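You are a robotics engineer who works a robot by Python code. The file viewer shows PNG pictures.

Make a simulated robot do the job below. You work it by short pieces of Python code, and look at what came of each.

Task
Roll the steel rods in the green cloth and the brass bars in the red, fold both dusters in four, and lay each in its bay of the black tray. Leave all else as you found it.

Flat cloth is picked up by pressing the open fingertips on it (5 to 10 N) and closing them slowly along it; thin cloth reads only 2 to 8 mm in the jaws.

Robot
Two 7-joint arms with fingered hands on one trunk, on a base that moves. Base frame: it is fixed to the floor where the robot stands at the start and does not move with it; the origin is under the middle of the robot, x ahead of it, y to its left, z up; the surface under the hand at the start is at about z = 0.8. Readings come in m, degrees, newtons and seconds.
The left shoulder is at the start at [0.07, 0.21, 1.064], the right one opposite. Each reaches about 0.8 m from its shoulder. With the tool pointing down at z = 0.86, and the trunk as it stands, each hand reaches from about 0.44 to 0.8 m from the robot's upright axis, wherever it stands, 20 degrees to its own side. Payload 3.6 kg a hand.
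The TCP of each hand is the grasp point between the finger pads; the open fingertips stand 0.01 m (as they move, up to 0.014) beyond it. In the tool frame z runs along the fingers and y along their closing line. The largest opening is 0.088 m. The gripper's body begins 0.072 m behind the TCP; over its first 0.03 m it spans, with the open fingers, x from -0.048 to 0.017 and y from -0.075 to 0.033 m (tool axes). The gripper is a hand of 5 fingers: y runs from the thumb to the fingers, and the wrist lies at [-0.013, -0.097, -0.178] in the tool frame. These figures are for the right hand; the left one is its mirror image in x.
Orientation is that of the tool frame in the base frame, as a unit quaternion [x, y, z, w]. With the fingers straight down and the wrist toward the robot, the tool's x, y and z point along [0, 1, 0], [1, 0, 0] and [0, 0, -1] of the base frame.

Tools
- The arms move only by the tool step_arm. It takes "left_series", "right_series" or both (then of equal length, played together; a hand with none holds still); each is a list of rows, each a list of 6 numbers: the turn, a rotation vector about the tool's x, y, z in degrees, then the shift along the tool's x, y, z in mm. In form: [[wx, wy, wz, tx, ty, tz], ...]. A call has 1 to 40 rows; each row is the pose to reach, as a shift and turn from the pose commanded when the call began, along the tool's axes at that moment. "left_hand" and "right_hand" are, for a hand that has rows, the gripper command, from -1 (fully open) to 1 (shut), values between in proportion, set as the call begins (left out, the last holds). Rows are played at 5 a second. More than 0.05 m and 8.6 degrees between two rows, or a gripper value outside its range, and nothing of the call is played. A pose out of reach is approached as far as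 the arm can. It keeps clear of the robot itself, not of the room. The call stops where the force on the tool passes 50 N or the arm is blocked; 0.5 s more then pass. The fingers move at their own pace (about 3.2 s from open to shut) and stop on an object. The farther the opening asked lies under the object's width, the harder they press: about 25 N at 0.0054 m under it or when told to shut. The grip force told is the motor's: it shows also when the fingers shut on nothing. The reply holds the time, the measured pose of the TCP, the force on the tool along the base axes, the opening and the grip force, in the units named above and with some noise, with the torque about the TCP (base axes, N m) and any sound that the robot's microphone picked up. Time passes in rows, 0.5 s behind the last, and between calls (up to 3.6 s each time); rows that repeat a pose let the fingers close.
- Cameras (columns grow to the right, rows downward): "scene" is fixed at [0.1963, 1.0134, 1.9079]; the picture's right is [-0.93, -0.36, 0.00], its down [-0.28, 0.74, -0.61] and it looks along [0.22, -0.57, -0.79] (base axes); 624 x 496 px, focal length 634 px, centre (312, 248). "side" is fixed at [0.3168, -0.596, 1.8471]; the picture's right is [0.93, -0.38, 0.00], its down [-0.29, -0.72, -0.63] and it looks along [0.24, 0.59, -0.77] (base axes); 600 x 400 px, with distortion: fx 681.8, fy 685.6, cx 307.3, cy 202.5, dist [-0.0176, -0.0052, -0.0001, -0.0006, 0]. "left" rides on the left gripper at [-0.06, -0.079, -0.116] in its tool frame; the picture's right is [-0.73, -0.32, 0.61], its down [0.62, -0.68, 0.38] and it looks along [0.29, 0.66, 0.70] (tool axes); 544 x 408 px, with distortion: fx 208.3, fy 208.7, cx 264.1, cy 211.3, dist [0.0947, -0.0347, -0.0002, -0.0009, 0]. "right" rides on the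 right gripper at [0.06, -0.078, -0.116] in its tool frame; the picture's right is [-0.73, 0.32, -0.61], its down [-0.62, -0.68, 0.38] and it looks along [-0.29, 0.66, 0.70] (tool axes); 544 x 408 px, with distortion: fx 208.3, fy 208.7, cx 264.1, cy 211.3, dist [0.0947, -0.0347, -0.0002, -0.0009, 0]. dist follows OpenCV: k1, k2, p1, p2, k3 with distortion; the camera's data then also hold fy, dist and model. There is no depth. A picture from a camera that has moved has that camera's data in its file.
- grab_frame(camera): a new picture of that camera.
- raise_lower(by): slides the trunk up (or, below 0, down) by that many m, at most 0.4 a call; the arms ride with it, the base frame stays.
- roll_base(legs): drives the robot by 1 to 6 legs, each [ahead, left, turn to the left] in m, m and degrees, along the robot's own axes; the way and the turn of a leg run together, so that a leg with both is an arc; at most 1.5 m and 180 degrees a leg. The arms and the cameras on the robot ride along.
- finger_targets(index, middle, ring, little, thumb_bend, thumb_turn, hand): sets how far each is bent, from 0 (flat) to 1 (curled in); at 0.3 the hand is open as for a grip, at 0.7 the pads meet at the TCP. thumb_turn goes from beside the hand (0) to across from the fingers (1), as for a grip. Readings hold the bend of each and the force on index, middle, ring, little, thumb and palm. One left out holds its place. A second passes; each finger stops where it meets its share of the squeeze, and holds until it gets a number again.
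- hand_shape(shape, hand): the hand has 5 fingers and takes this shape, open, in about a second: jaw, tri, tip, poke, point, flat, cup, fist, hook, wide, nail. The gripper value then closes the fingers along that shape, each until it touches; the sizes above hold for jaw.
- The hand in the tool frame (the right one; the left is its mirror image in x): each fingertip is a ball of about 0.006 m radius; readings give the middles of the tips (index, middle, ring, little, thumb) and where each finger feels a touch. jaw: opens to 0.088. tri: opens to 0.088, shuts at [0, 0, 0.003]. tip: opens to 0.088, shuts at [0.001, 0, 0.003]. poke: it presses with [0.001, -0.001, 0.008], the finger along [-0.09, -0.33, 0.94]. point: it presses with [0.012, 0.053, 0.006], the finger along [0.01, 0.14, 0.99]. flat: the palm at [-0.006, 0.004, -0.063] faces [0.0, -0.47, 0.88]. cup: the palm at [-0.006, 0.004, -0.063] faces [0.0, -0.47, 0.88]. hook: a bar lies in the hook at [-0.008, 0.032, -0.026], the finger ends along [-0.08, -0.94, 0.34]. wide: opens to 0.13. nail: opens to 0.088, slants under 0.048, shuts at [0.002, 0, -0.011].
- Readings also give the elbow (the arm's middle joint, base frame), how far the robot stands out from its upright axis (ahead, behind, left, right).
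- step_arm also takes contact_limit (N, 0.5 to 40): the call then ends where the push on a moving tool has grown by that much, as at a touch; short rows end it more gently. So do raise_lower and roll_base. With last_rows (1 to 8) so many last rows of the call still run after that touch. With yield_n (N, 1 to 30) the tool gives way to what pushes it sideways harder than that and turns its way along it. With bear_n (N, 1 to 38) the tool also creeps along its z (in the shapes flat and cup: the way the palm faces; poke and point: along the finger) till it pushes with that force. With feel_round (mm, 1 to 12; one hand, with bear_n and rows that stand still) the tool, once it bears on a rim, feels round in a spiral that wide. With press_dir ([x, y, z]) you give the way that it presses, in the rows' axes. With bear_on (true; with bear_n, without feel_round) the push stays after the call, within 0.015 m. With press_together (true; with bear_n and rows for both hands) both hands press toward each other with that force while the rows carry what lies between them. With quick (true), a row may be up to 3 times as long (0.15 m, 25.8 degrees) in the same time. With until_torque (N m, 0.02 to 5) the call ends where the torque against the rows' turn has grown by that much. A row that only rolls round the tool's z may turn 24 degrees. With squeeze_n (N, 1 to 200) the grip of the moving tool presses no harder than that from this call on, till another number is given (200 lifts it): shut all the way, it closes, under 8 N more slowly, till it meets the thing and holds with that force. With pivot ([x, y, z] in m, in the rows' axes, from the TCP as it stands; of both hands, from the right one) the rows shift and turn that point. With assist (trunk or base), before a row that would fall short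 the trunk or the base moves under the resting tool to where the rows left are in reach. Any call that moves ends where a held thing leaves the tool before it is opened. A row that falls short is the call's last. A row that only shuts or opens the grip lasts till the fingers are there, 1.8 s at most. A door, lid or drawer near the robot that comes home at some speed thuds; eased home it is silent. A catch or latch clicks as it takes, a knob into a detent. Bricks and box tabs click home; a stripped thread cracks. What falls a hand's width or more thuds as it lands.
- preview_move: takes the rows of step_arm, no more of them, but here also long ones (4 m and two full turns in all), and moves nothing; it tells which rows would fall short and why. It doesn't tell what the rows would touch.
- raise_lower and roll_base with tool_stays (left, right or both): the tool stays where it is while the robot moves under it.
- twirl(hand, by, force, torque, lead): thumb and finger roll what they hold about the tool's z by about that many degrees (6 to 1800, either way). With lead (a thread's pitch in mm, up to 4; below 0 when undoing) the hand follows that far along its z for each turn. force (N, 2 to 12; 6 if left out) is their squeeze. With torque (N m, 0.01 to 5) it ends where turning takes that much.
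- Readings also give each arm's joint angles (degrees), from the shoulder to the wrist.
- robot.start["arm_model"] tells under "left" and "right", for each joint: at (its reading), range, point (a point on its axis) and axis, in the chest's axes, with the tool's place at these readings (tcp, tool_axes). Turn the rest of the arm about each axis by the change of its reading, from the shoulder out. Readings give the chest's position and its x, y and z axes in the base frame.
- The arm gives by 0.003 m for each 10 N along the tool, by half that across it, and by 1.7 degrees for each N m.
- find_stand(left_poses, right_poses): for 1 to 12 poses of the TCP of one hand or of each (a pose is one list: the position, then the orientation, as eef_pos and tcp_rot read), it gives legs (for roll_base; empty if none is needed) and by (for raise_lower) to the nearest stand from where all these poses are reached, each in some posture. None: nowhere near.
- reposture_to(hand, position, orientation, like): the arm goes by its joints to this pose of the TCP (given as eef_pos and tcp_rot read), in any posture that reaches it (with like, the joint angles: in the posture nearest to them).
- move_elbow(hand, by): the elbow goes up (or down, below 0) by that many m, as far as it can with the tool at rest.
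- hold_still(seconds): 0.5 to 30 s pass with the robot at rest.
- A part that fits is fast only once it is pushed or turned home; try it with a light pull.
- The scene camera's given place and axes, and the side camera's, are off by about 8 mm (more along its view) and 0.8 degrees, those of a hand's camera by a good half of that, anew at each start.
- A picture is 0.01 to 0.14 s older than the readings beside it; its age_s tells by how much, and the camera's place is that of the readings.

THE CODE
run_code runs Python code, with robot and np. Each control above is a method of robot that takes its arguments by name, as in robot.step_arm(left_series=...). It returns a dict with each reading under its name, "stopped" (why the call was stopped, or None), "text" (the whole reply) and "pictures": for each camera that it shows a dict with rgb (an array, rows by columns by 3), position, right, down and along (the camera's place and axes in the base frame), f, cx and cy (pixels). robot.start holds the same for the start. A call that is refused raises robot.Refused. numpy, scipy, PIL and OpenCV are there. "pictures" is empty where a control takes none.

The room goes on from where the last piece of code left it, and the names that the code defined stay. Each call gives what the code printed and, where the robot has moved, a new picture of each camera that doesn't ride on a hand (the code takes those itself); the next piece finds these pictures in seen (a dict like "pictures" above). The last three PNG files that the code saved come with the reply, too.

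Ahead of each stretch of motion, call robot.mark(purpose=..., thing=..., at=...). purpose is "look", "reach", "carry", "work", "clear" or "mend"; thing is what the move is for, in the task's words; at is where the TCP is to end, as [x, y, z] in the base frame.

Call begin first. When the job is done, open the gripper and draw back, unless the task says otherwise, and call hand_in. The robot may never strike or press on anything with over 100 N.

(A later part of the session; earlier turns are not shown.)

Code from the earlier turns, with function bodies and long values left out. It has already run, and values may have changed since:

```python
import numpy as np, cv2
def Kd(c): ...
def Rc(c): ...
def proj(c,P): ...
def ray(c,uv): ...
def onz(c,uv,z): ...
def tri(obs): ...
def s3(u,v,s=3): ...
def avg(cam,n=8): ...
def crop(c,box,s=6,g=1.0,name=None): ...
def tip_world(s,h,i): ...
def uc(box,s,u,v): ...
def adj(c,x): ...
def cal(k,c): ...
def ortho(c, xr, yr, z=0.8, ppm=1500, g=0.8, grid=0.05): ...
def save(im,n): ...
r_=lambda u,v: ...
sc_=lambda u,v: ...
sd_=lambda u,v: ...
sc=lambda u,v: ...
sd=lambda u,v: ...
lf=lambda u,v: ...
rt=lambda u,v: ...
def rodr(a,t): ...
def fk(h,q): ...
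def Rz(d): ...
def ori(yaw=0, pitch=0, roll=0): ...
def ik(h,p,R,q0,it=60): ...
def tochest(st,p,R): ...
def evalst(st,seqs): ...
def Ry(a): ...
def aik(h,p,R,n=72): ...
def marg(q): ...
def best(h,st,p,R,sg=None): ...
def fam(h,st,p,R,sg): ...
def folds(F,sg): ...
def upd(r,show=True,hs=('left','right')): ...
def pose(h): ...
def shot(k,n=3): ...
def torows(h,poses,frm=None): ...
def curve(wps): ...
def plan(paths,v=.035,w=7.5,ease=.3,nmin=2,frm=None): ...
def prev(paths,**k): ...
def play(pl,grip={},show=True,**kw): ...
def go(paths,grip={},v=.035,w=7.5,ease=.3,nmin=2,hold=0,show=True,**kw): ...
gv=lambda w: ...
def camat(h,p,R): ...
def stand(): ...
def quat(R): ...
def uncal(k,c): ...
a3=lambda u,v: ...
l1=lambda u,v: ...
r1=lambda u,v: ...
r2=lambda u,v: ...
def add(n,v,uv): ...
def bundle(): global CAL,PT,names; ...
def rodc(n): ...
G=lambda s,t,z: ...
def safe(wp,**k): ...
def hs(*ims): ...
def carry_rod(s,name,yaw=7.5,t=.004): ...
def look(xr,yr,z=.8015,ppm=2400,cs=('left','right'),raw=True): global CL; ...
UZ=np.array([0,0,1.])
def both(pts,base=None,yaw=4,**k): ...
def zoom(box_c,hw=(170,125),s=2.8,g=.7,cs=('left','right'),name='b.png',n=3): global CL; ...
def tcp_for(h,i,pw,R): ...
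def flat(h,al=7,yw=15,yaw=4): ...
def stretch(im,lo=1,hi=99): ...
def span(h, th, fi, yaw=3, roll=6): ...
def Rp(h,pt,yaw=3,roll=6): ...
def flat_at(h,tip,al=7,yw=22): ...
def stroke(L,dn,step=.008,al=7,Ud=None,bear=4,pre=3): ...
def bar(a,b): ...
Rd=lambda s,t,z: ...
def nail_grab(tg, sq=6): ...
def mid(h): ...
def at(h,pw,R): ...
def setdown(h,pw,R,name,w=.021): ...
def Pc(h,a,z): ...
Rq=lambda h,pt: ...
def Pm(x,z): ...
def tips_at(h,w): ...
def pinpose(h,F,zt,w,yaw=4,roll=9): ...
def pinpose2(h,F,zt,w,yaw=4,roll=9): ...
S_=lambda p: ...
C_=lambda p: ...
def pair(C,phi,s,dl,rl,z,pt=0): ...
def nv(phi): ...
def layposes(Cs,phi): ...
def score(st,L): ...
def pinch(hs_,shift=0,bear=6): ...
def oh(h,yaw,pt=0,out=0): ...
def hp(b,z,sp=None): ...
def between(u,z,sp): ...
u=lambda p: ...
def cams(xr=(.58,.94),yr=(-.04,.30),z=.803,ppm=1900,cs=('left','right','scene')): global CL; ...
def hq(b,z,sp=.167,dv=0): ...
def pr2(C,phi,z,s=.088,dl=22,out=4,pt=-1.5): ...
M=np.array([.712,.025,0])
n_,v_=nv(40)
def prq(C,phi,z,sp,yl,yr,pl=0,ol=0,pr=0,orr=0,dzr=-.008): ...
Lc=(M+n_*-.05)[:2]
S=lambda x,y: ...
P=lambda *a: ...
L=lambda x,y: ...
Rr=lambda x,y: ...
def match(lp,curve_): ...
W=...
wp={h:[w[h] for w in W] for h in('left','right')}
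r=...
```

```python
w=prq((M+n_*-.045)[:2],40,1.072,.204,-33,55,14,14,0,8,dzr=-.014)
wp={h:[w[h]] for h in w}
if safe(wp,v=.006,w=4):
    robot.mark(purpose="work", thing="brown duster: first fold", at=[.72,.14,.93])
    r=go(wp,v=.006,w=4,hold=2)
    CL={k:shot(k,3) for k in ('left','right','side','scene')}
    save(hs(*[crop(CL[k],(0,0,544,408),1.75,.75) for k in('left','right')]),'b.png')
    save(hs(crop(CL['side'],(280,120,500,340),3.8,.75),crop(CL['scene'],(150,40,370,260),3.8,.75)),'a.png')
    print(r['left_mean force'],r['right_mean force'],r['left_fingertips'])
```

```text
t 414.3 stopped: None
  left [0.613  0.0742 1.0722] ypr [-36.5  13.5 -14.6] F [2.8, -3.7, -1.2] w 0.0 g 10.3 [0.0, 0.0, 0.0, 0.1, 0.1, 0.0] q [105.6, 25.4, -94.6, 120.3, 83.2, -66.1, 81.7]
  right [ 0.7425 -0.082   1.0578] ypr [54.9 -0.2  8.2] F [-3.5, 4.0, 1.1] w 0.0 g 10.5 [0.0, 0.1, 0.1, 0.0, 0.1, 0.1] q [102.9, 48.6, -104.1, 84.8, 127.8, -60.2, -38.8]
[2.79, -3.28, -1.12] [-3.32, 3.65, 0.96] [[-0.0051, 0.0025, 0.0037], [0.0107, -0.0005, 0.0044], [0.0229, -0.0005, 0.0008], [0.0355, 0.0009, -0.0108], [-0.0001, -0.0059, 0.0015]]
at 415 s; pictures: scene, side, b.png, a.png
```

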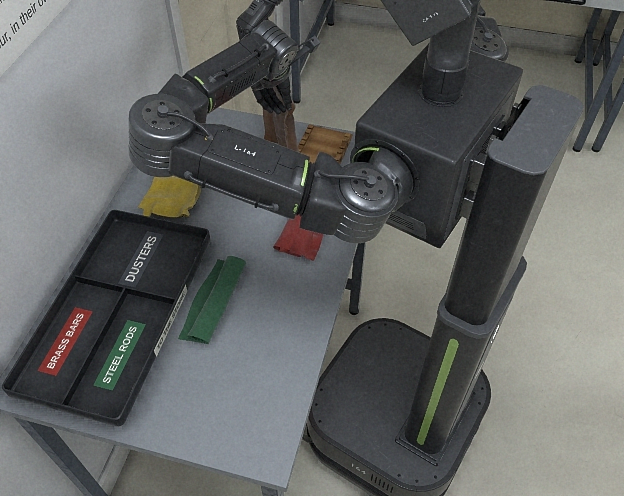

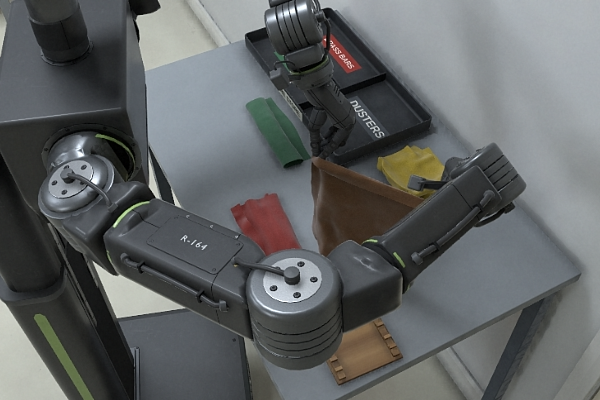

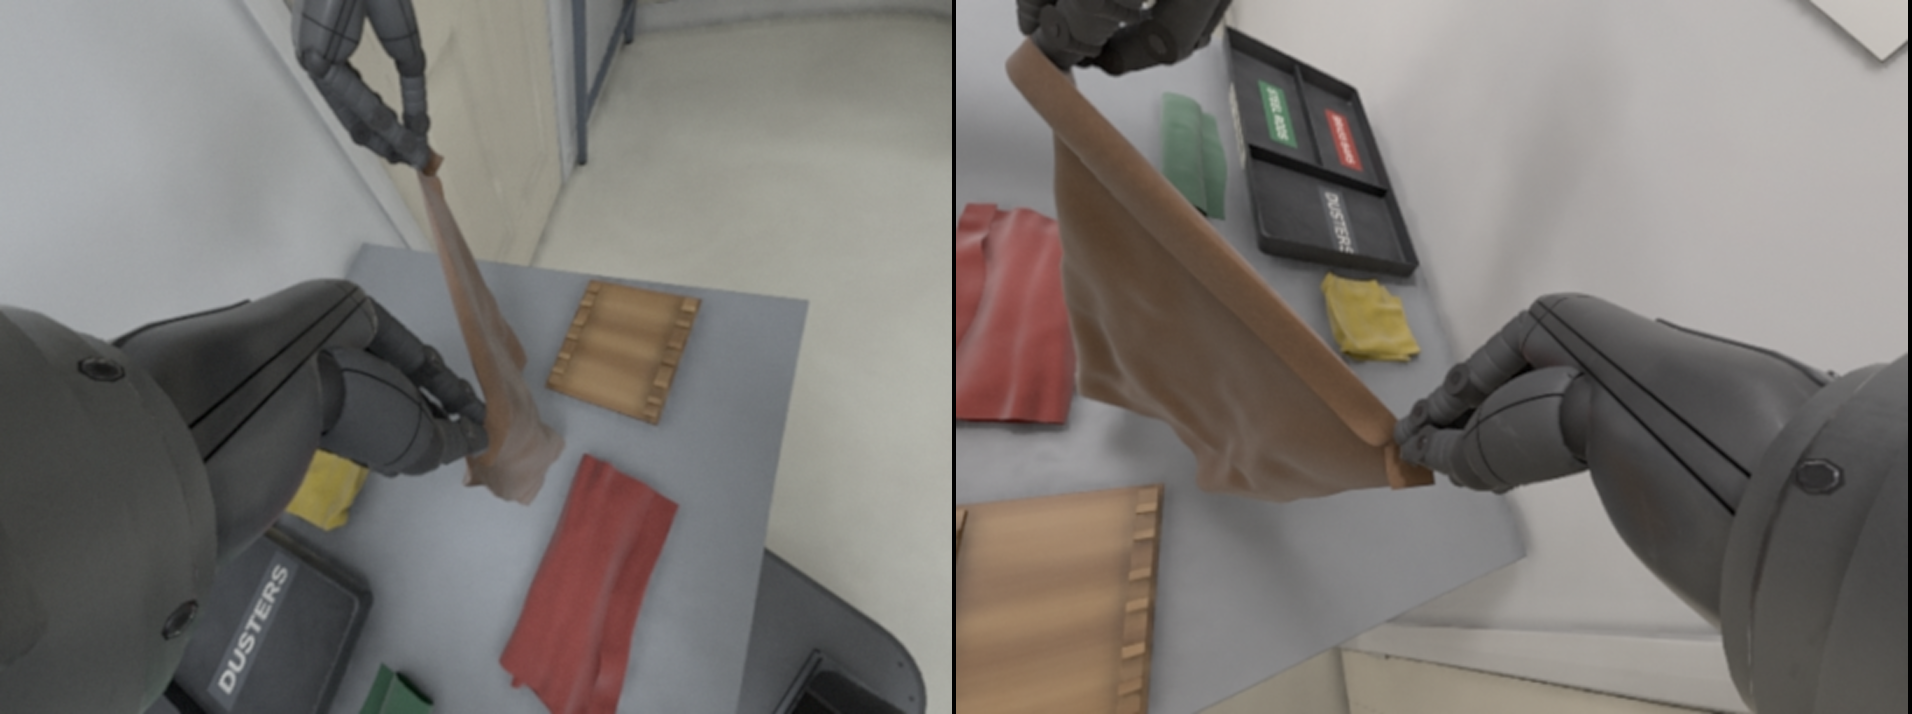

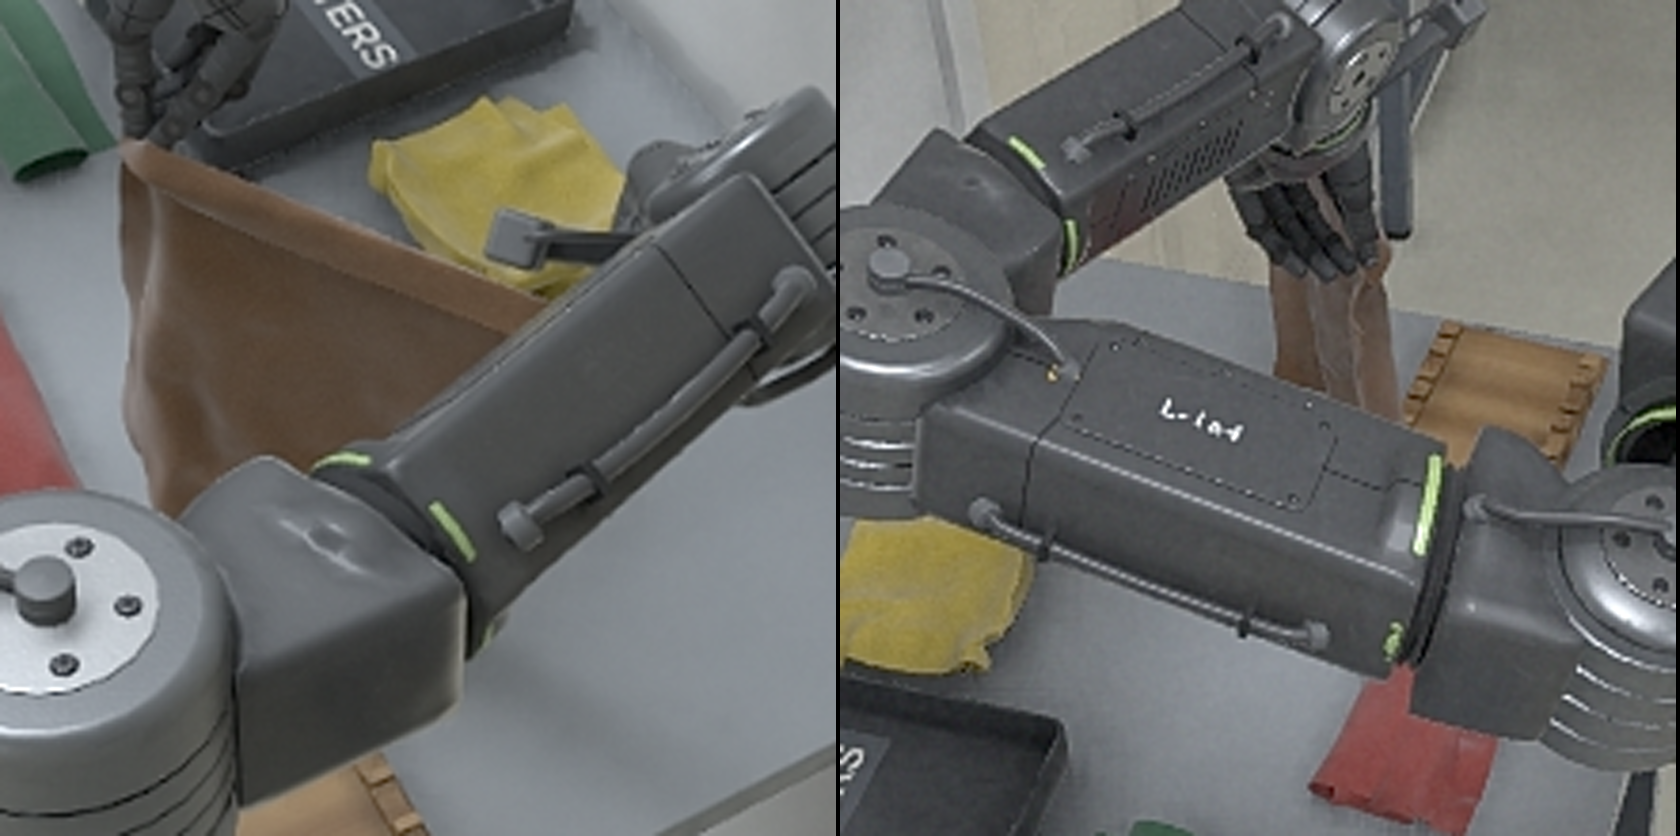

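```python
CL={k:shot(k,4) for k in ('left','right','side','scene')}
a=crop(CL['left'],(230,170,350,305),6.3,.75);b=crop(CL['right'],(50,170,220,305),6.3,.75)
save(hs(a,b),'b.png')
bv=lambda p:np.round([(p-M)@n_,(p-M)@v_,p[2]],3)
for nm,l,rr in [('C',(528,503),(1078,395)),('D',(527,362),(1197,488)),('m',(564,443),(1110,405))]:
    t=tri([(CL['left'],u(l)),(CL['right'],u((rr[0]-956,rr[1])))]);print(nm,t,bv(t[0]))
print(bv(pose('left')[0]),bv(pose('right')[0]))
```

```text
C (array([0.6036, 0.087 , 0.7668]), [array([12.7, -2.5]), array([18.2, -9.3])]) [-0.043  0.117  0.767]
D (array([ 0.6759, -0.0385,  0.8295]), [array([ 0.4, -0. ]), array([ 0.6, -0.3])]) [-0.068 -0.025  0.83 ]
m (array([0.6097, 0.0321, 0.8254]), [array([-2.8, -0.1]), array([-4.6,  1.4])]) [-0.074  0.071  0.825]
[-0.044  0.101  1.072] [-0.045 -0.102  1.058]
at 415 s; pictures: b.png
```

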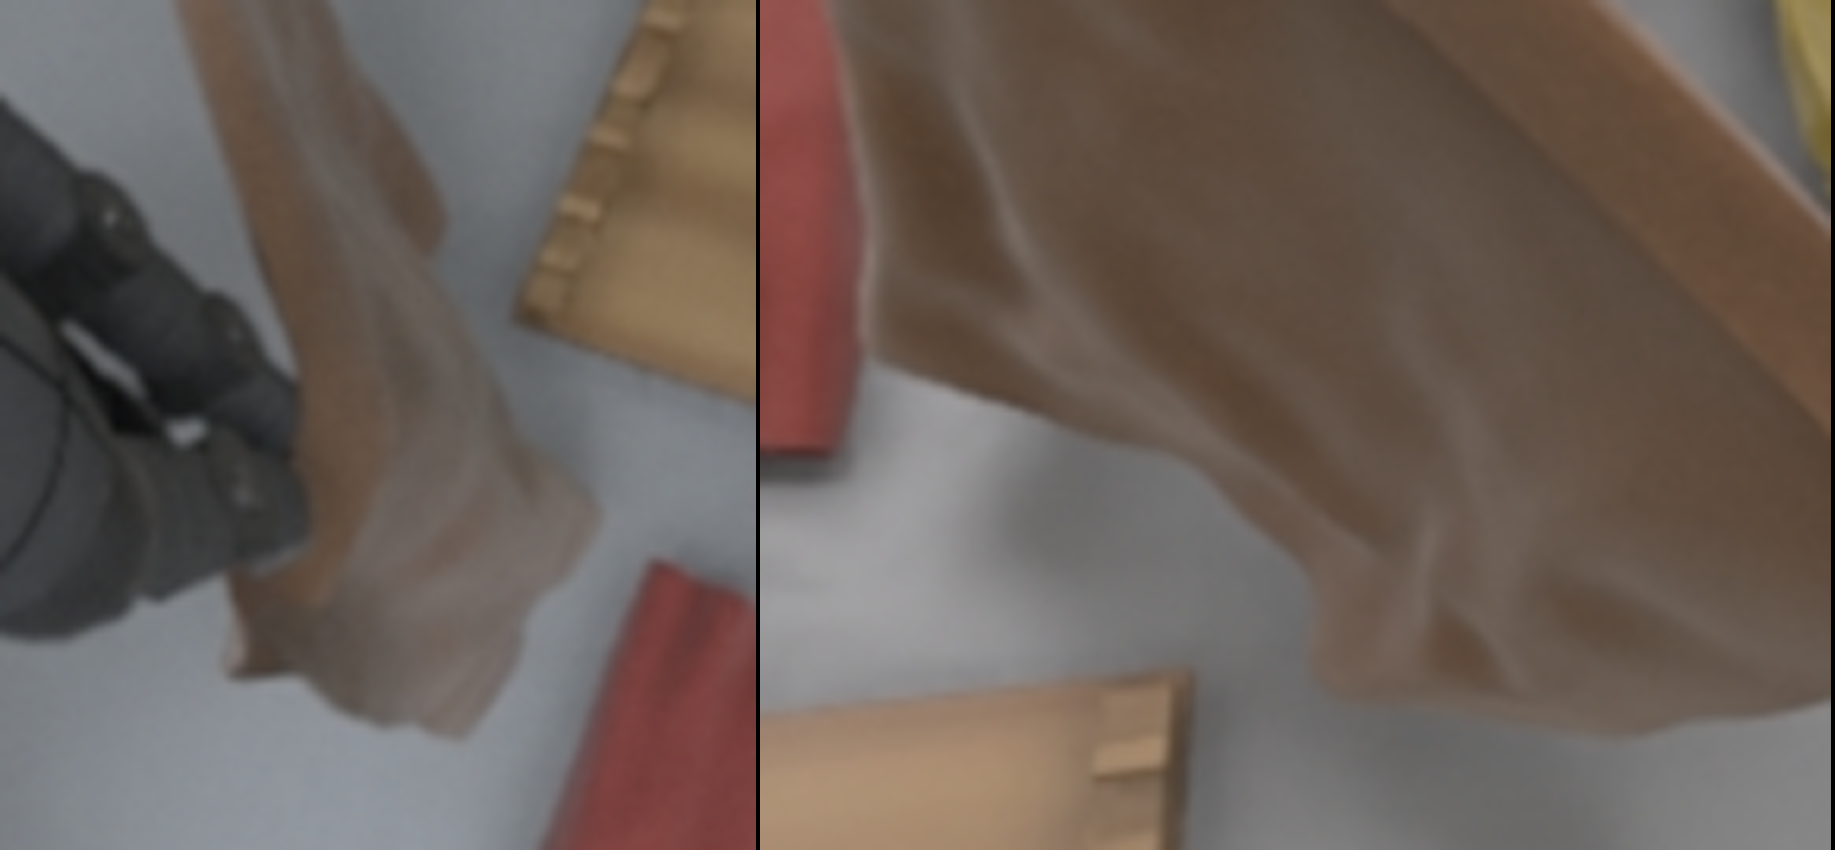

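```python
a=crop(CL['scene'],(245,70,325,160),9,.7);b=crop(CL['side'],(300,140,460,320),4.5,.7)
save(hs(a,b),'b.png')
for z in(.83,.85,.87):
    p=onz(CL['scene'],(267,134.7),z)[0];print(z,p,bv(p))
for b_,v__ in[(-.045,-.10),(-.045,-.13),(-.01,-.10),(-.01,-.13),(-.068,-.025)]:
    for z in(.83,.95):
        p=M+n_*b_+v_*v__+UZ*z
        print(b_,v__,z,'scene',((proj(CL['scene'],p)[0]-(245,70))*9).round(),'side',((proj(CL['side'],p)[0]-(300,140))*4.5+(724,0)).round(),'right',(proj(CL['right'],p)[0]*1.75+(956,0)).round(),'left',(proj(CL['left'],p)[0]*1.75).round())
```

```text
0.83 [ 0.7318 -0.075   0.83  ] [-0.049 -0.089  0.83 ]
0.85 [ 0.7219 -0.0547  0.85  ] [-0.044 -0.067  0.85 ]
0.87 [ 0.7121 -0.0345  0.87  ] [-0.038 -0.046  0.87 ]
-0.045 -0.1 0.83 scene [173. 562.] side [1274.  664.] right [1286.  528.] left [493. 315.]
-0.045 -0.1 0.95 scene [143. 215.] side [1316.  483.] right [1334.  495.] left [462. 255.]
-0.045 -0.13 0.83 scene [141. 495.] side [1346.  694.] right [1311.  554.] left [487. 296.]
-0.045 -0.13 0.95 scene [111. 148.] side [1395.  515.] right [1367.  530.] left [456. 231.]
-0.01 -0.1 0.83 scene [ 52. 591.] side [1306.  596.] right [1316.  497.] left [467. 325.]
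-0.01 -0.1 0.95 scene [ 15. 244.] side [1350.  413.] right [1368.  457.] left [429. 268.]
-0.01 -0.13 0.83 scene [ 23. 523.] side [1378.  626.] right [1339.  520.] left [462. 306.]
-0.01 -0.13 0.95 scene [-16. 176.] side [1428.  444.] right [1398.  488.] left [424. 245.]
-0.068 -0.025 0.83 scene [334. 716.] side [1073.  634.] right [1198.  486.] left [527. 362.]
-0.068 -0.025 0.95 scene [314. 370.] side [1098.  452.] right [1215.  433.] left [505. 311.]
at 415 s; pictures: b.png
```

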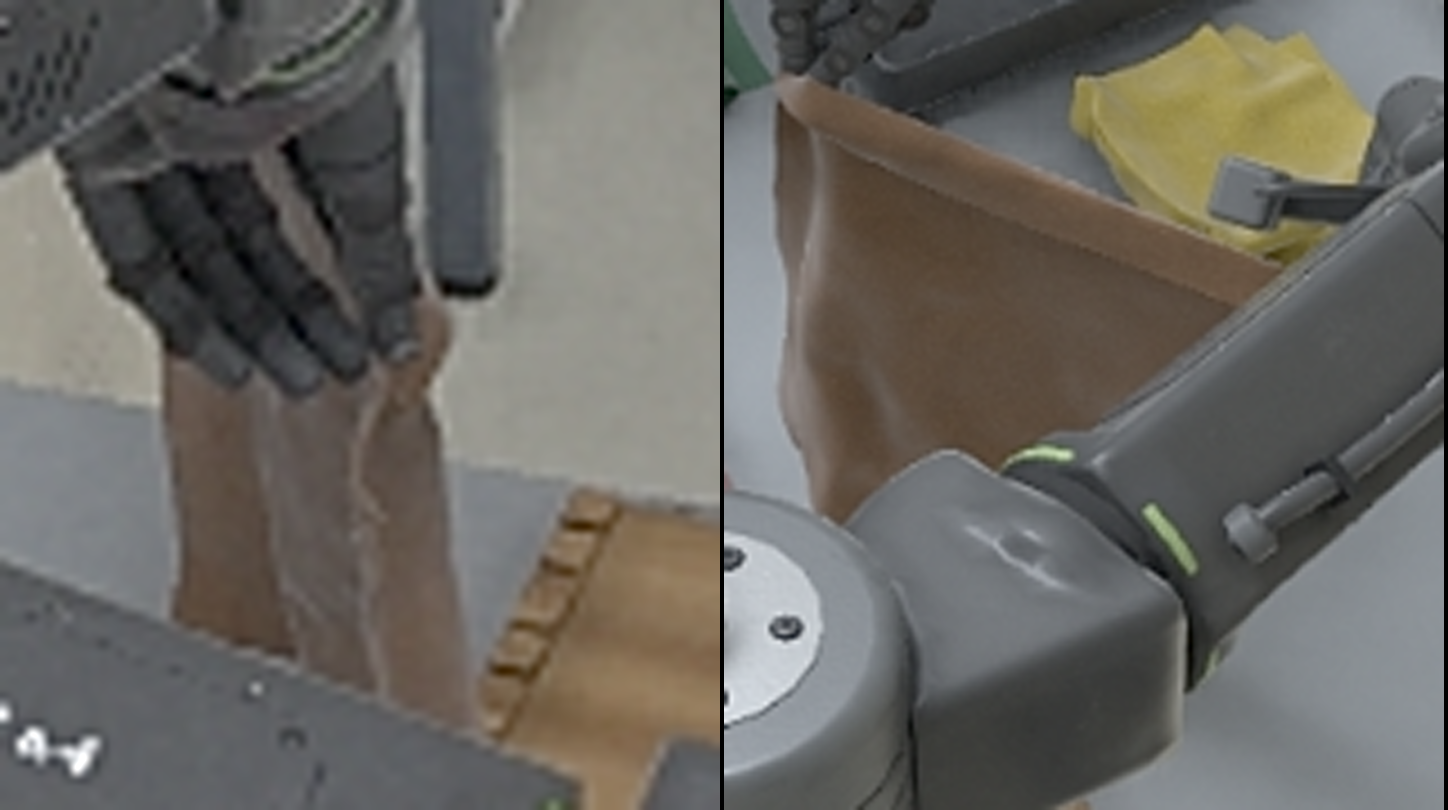

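```python
def bq(b,z,yl,yr,pl=10,ol=10,pr=0,orr=8,sp=.195,dv=0,dzr=-.014,db=0):
    w=prq((M+n_*b+v_*dv)[:2],40,z,sp,yl,yr,pl,ol,pr,orr,dzr)
    w['right']=(w['right'][0]+n_*db,w['right'][1]);return w
W=[bq(-.032,1.043,-35,50,13,13),bq(.015,1.017,-33,45,11,11,dv=.004),bq(.065,.983,-30,45,8,9,dv=.006),bq(.098,.948,-26,48,6,7,dv=.006)]
wp={h:[w[h] for w in W] for h in('left','right')}
if safe(wp,v=.016,w=5):
    robot.mark(purpose="work", thing="brown duster: first fold, lay the lower half", at=list(W[-1]['left'][0].round(3)))
    r=go(wp,v=.016,w=5,hold=1)
    cams((.58,.92),(-.14,.22),ppm=1700,cs=('left','right','side'))
```

```text
t 419.8 stopped: None
  left [0.7197 0.1671 0.9478] ypr [-27.   6.  -7.] F [0.0, -0.6, 0.0] w 0.0 g 9.4 [0.0, 0.0, 0.1, 0.0, 0.0, 0.0] q [94.6, 39.7, -108.8, 119.4, 54.8, -58.8, 80.7]
  right [0.8468 0.017  0.9339] ypr [47.7  0.1  8.1] F [-0.6, 0.8, -0.3] w 0.0 g 10.1 [0.0, 0.1, 0.1, 0.1, 0.0, 0.0] q [86.5, 21.9, -103.1, 57.6, 123.8, -47.7, -36.7]
at 420 s; pictures: scene, side, a.png, b.png
```

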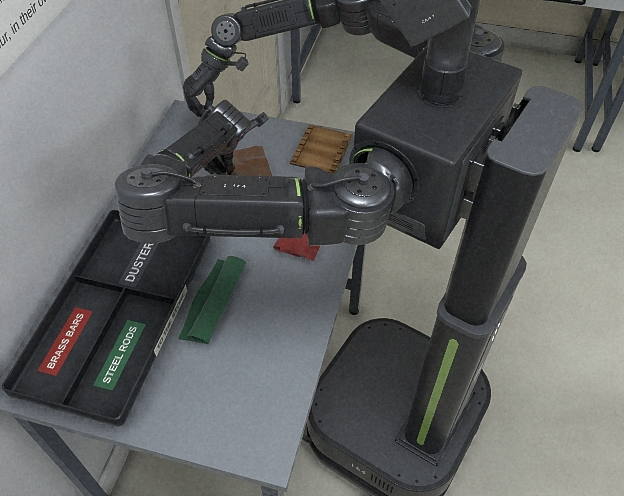

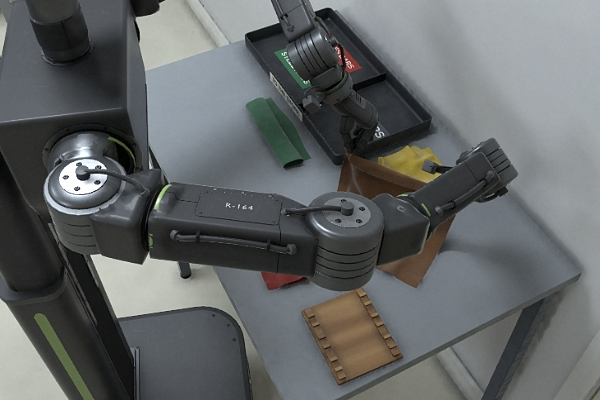

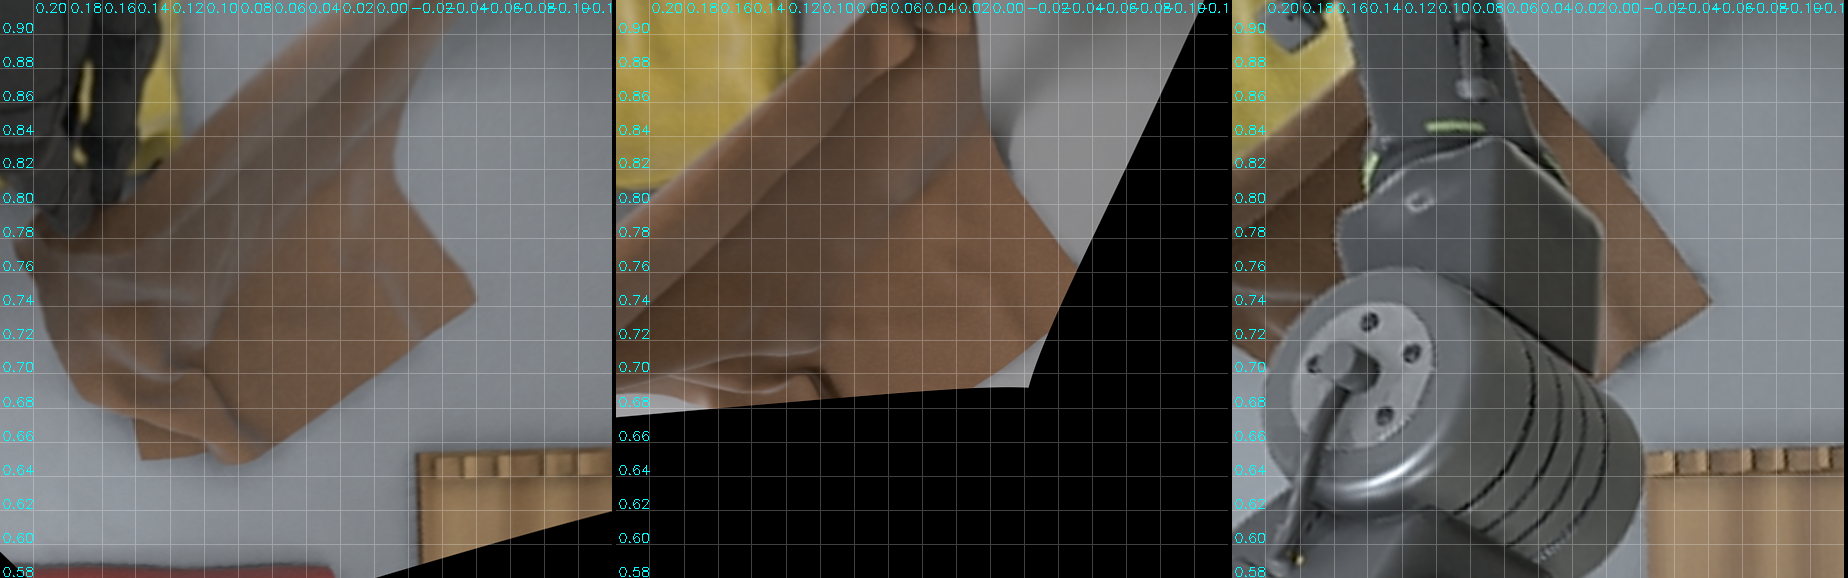

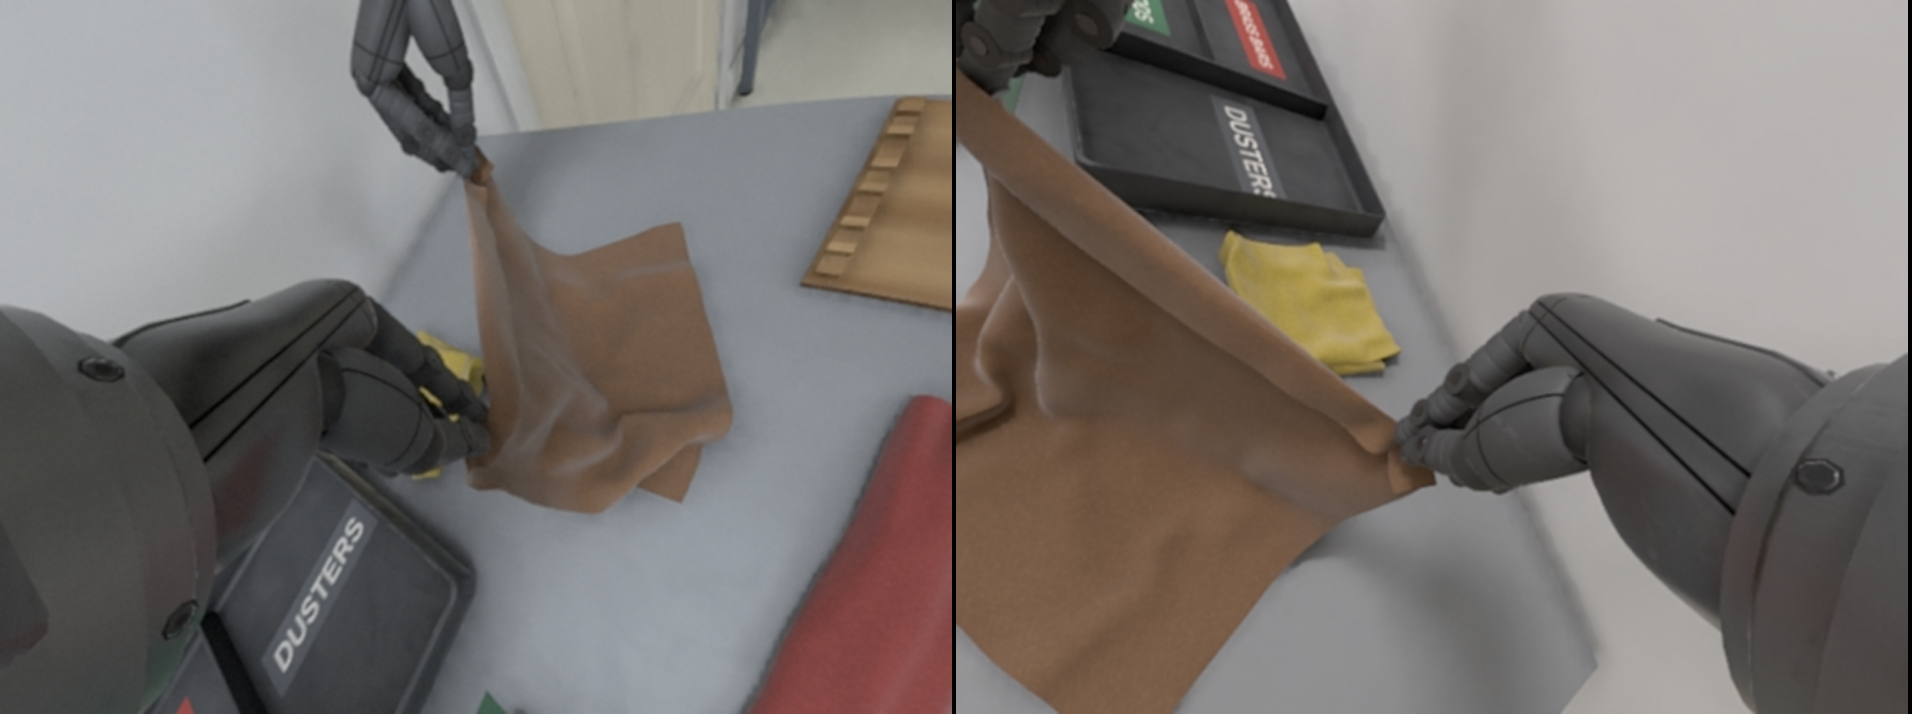

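```python
W=[bq(.112,.965,-26,48,6,7,dv=.007,dzr=-.006),bq(.122,.988,-26,48,6,7,dv=.008,dzr=.002)]
wp={h:[w[h] for w in W] for h in('left','right')}
if safe(wp,v=.011,w=5):
    robot.mark(purpose="work", thing="brown duster: pull the lower half flat", at=list(W[-1]['left'][0].round(3)))
    r=go(wp,v=.011,w=5,hold=1)
    cams((.58,.92),(-.14,.22),ppm=1700,cs=('left','right','side'))
```

```text
t 421.8 stopped: None
  left [0.737  0.1843 0.9879] ypr [-26.5   5.7  -7.4] F [-0.8, -0.2, -0.5] w 0.0 g 10.3 [0.0, 0.1, 0.0, 0.0, 0.0, 0.1] q [100.6, 43.6, -107.6, 119.3, 63.2, -58.5, 74.4]
  right [0.8626 0.0353 0.99  ] ypr [48.2  0.3  7.8] F [-0.6, -0.3, -0.5] w 0.0 g 10.0 [0.1, 0.0, 0.0, 0.0, 0.0, 0.0] q [92.4, 18.0, -103.1, 54.0, 125.8, -52.7, -34.4]
at 422 s; pictures: scene, side, a.png, b.png
```

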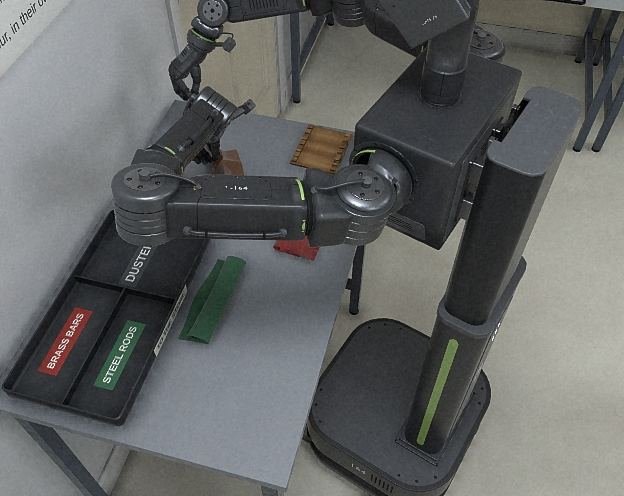

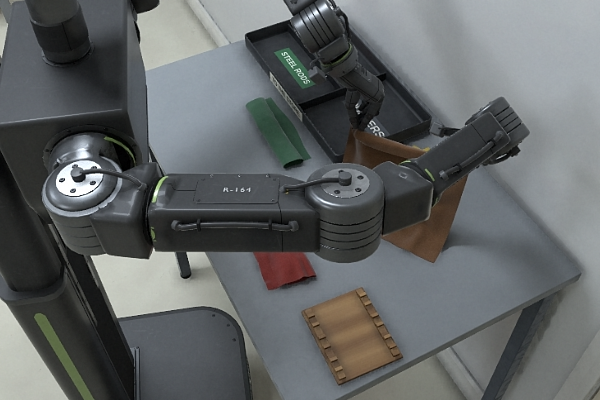

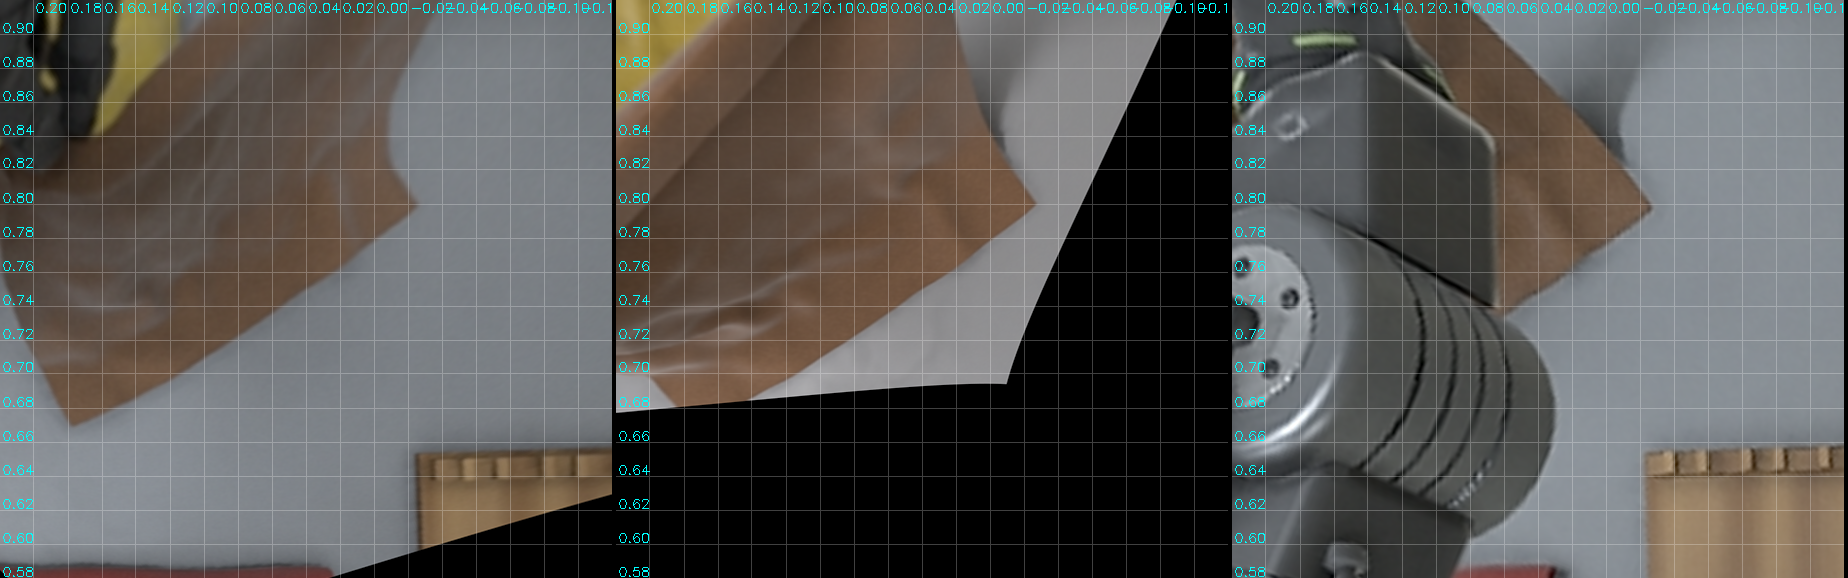

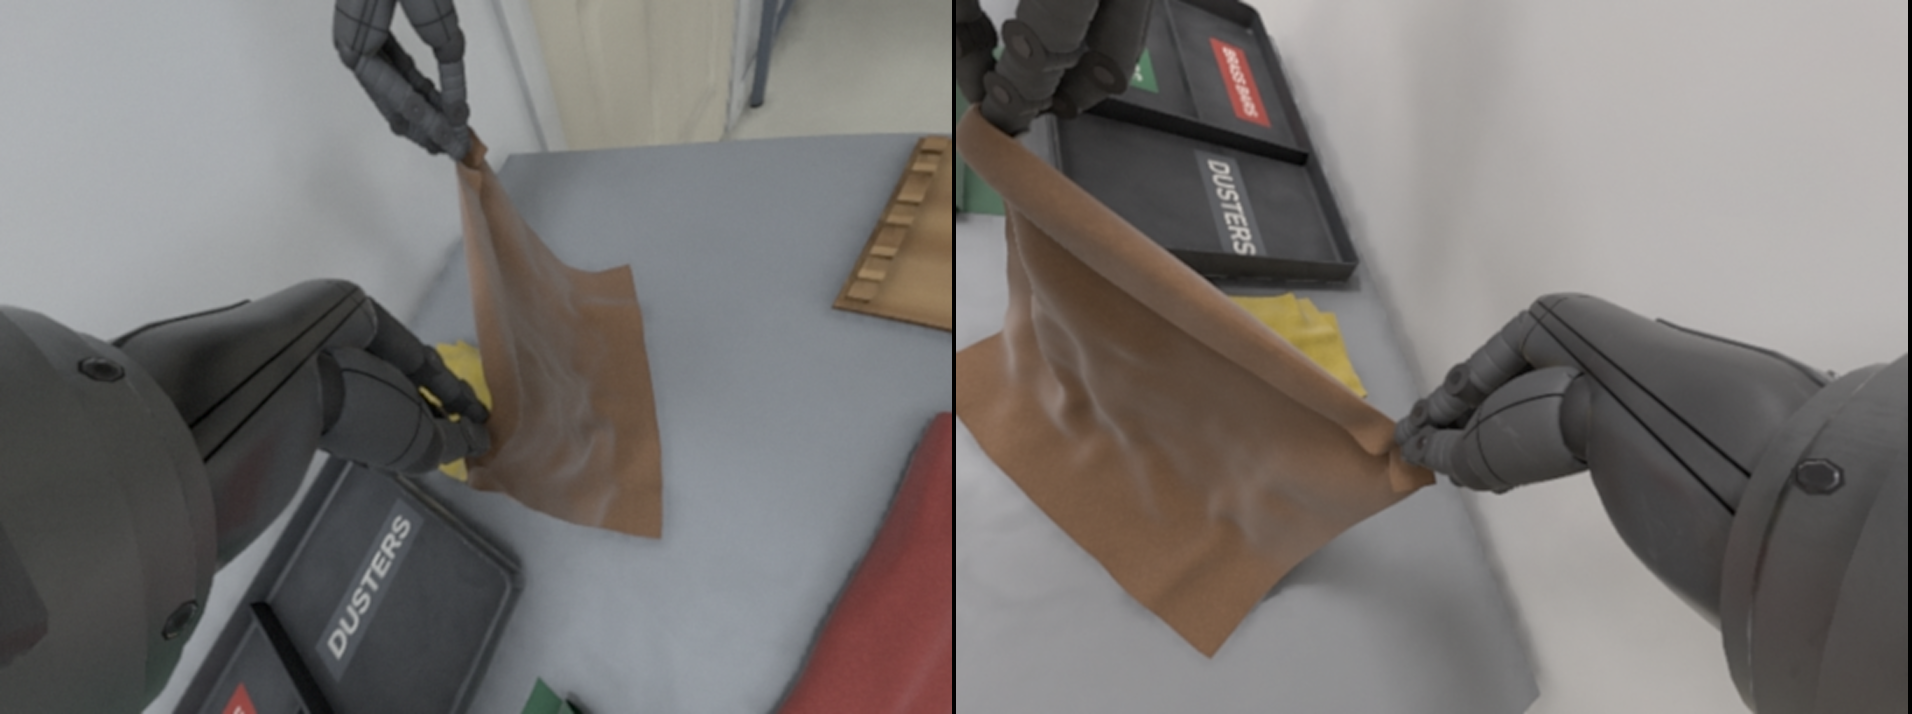

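```python
M=np.array([.734,.0755,0]);PH=32.6;n_,v_=nv(PH)
def bq(b,z,yl,yr,pl=10,ol=10,pr=0,orr=8,sp=.195,dv=.0075,dzr=0,db=0):
    w=prq((M+n_*b+v_*dv)[:2],PH,z,sp,yl,yr,pl,ol,pr,orr,dzr)
    w['right']=(w['right'][0]+n_*db,w['right'][1]);return w
W=[bq(.088,.96,-24,50,5,6,dv=.001,db=.012),bq(.120,.924,-22,52,4,5,db=.003)]
wp={h:[w[h] for w in W] for h in('left','right')}
if safe(wp,v=.013,w=5):
    robot.mark(purpose="work", thing="brown duster: first fold, lay the lower half", at=list(W[-1]['left'][0].round(3)))
    r=go(wp,v=.013,w=5)
    cams((.62,.96),(-.10,.26),ppm=1700,cs=('left','right','side'))
for b,z,yr in[(.045,.858,65),(.014,.826,75),(.014,.813,80),(-.04,.813,80),(-.04,.813,90)]:
    w=bq(b,z,-18,yr,0,0,0,0)
    print(b,z,[(h,w[h][0].round(3),fam(h,stand(),*w[h],-1)[0]) for h in w])
```

```text
t 425.0 stopped: None
  left [0.7787 0.2293 0.9242] ypr [-22.4   4.1  -5. ] F [-0.4, -0.7, 0.1] w 0.0 g 9.8 [0.1, 0.1, 0.0, 0.0, 0.0, 0.0] q [92.9, 47.6, -111.0, 113.3, 52.7, -53.3, 73.5]
  right [0.8863 0.0668 0.9244] ypr [52.3 -0.   7.8] F [-0.6, 0.8, 0.1] w 0.0 g 10.2 [0.0, 0.0, 0.0, 0.1, 0.0, 0.0] q [81.9, 2.5, -97.2, 26.8, 126.9, -58.1, -50.9]
0.045 0.858 [('left', array([0.715, 0.188, 0.858]), 17), ('right', array([0.82 , 0.024, 0.858]), 34)]
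0.014 0.826 [('left', array([0.689, 0.172, 0.826]), 16), ('right', array([0.794, 0.007, 0.826]), 30)]
0.014 0.813 [('left', array([0.689, 0.172, 0.813]), 16), ('right', array([0.794, 0.007, 0.813]), 25)]
-0.04 0.813 [('left', array([0.644, 0.142, 0.813]), 10), ('right', array([ 0.749, -0.022,  0.813]), 31)]
-0.04 0.813 [('left', array([0.644, 0.142, 0.813]), 10), ('right', array([ 0.749, -0.022,  0.813]), 22)]
at 425 s; pictures: scene, side, a.png, b.png
```

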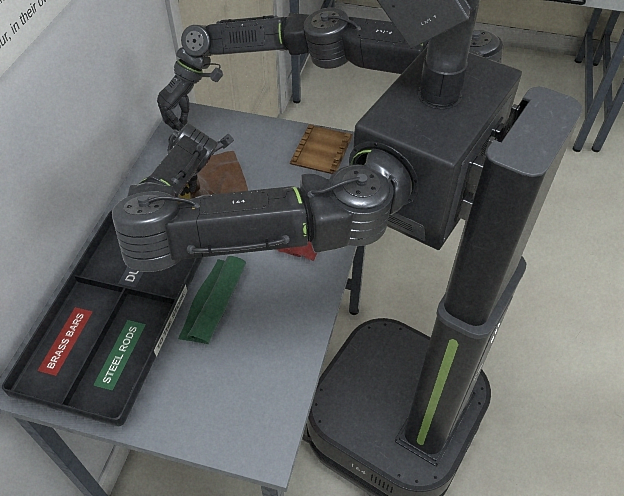

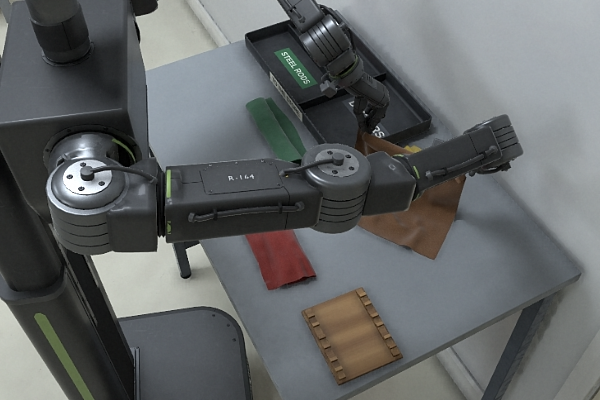

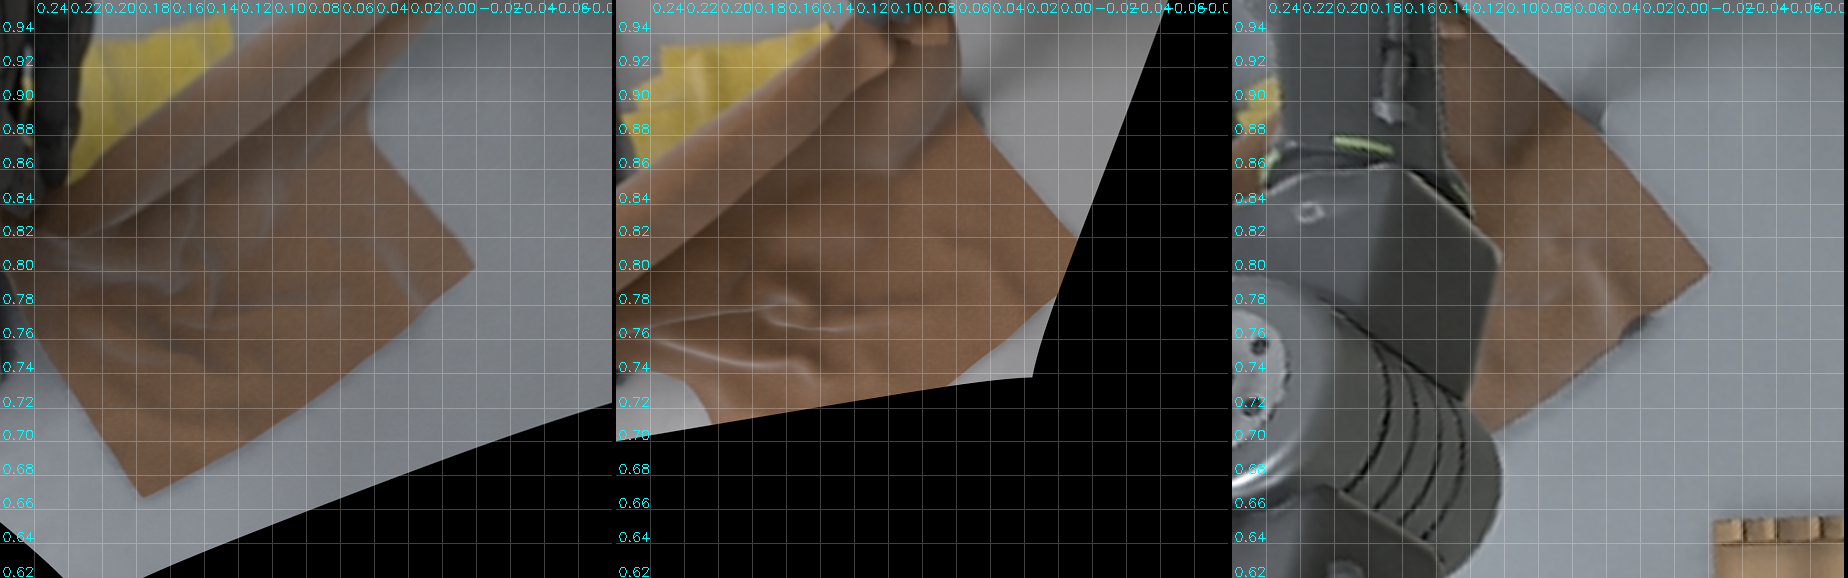

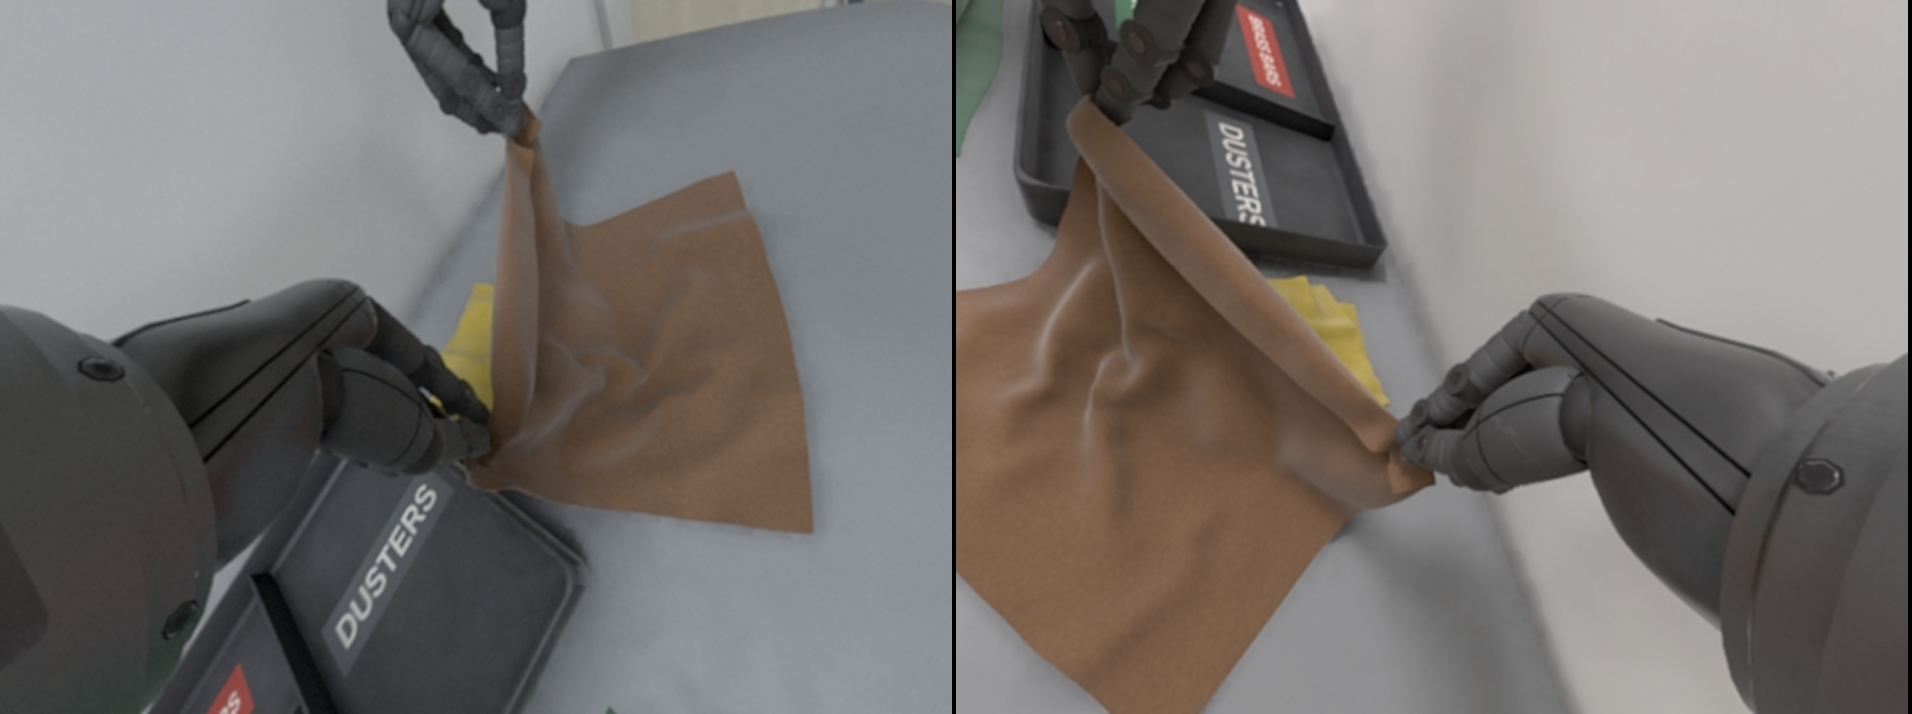

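```python
M=np.array([.7345,.0785,0]);PH=34.7;n_,v_=nv(PH)
W=[bq(.110,.914,-21,54,4,5,dv=.007),bq(.082,.889,-20,60,3,4,pr=0,orr=6,dv=.007),bq(.047,.856,-18,69,1,2,pr=0,orr=3,dv=.007,db=-.003),bq(.02,.829,-16,78,0,0,0,0,dv=.007,db=-.005)]
wp={h:[w[h] for w in W] for h in('left','right')}
if safe(wp,v=.013,w=5):
    robot.mark(purpose="work", thing="brown duster: first fold, bring the hems together", at=list(W[-1]['left'][0].round(3)))
    r=go(wp,v=.013,w=5)
    cams((.62,.96),(-.10,.26),ppm=1700,cs=('left','right','side'))
```

```text
t 429.1 stopped: None
  left [0.6917 0.1754 0.8286] ypr [-15.8   0.    0. ] F [0.3, -0.2, 0.4] w 0.0 g 10.3 [0.0, 0.0, 0.0, 0.1, 0.0, 0.0] q [75.6, 32.0, -113.8, 117.3, 24.0, -73.4, 103.1]
  right [0.7982 0.013  0.8284] ypr [77.6 -0.1  0.2] F [-0.2, 0.7, 0.7] w 0.0 g 9.9 [0.0, 0.0, 0.0, 0.0, 0.1, 0.0] q [72.7, 21.1, -97.2, 52.8, 123.5, -54.0, -75.8]
at 429 s; pictures: scene, side, a.png, b.png
```

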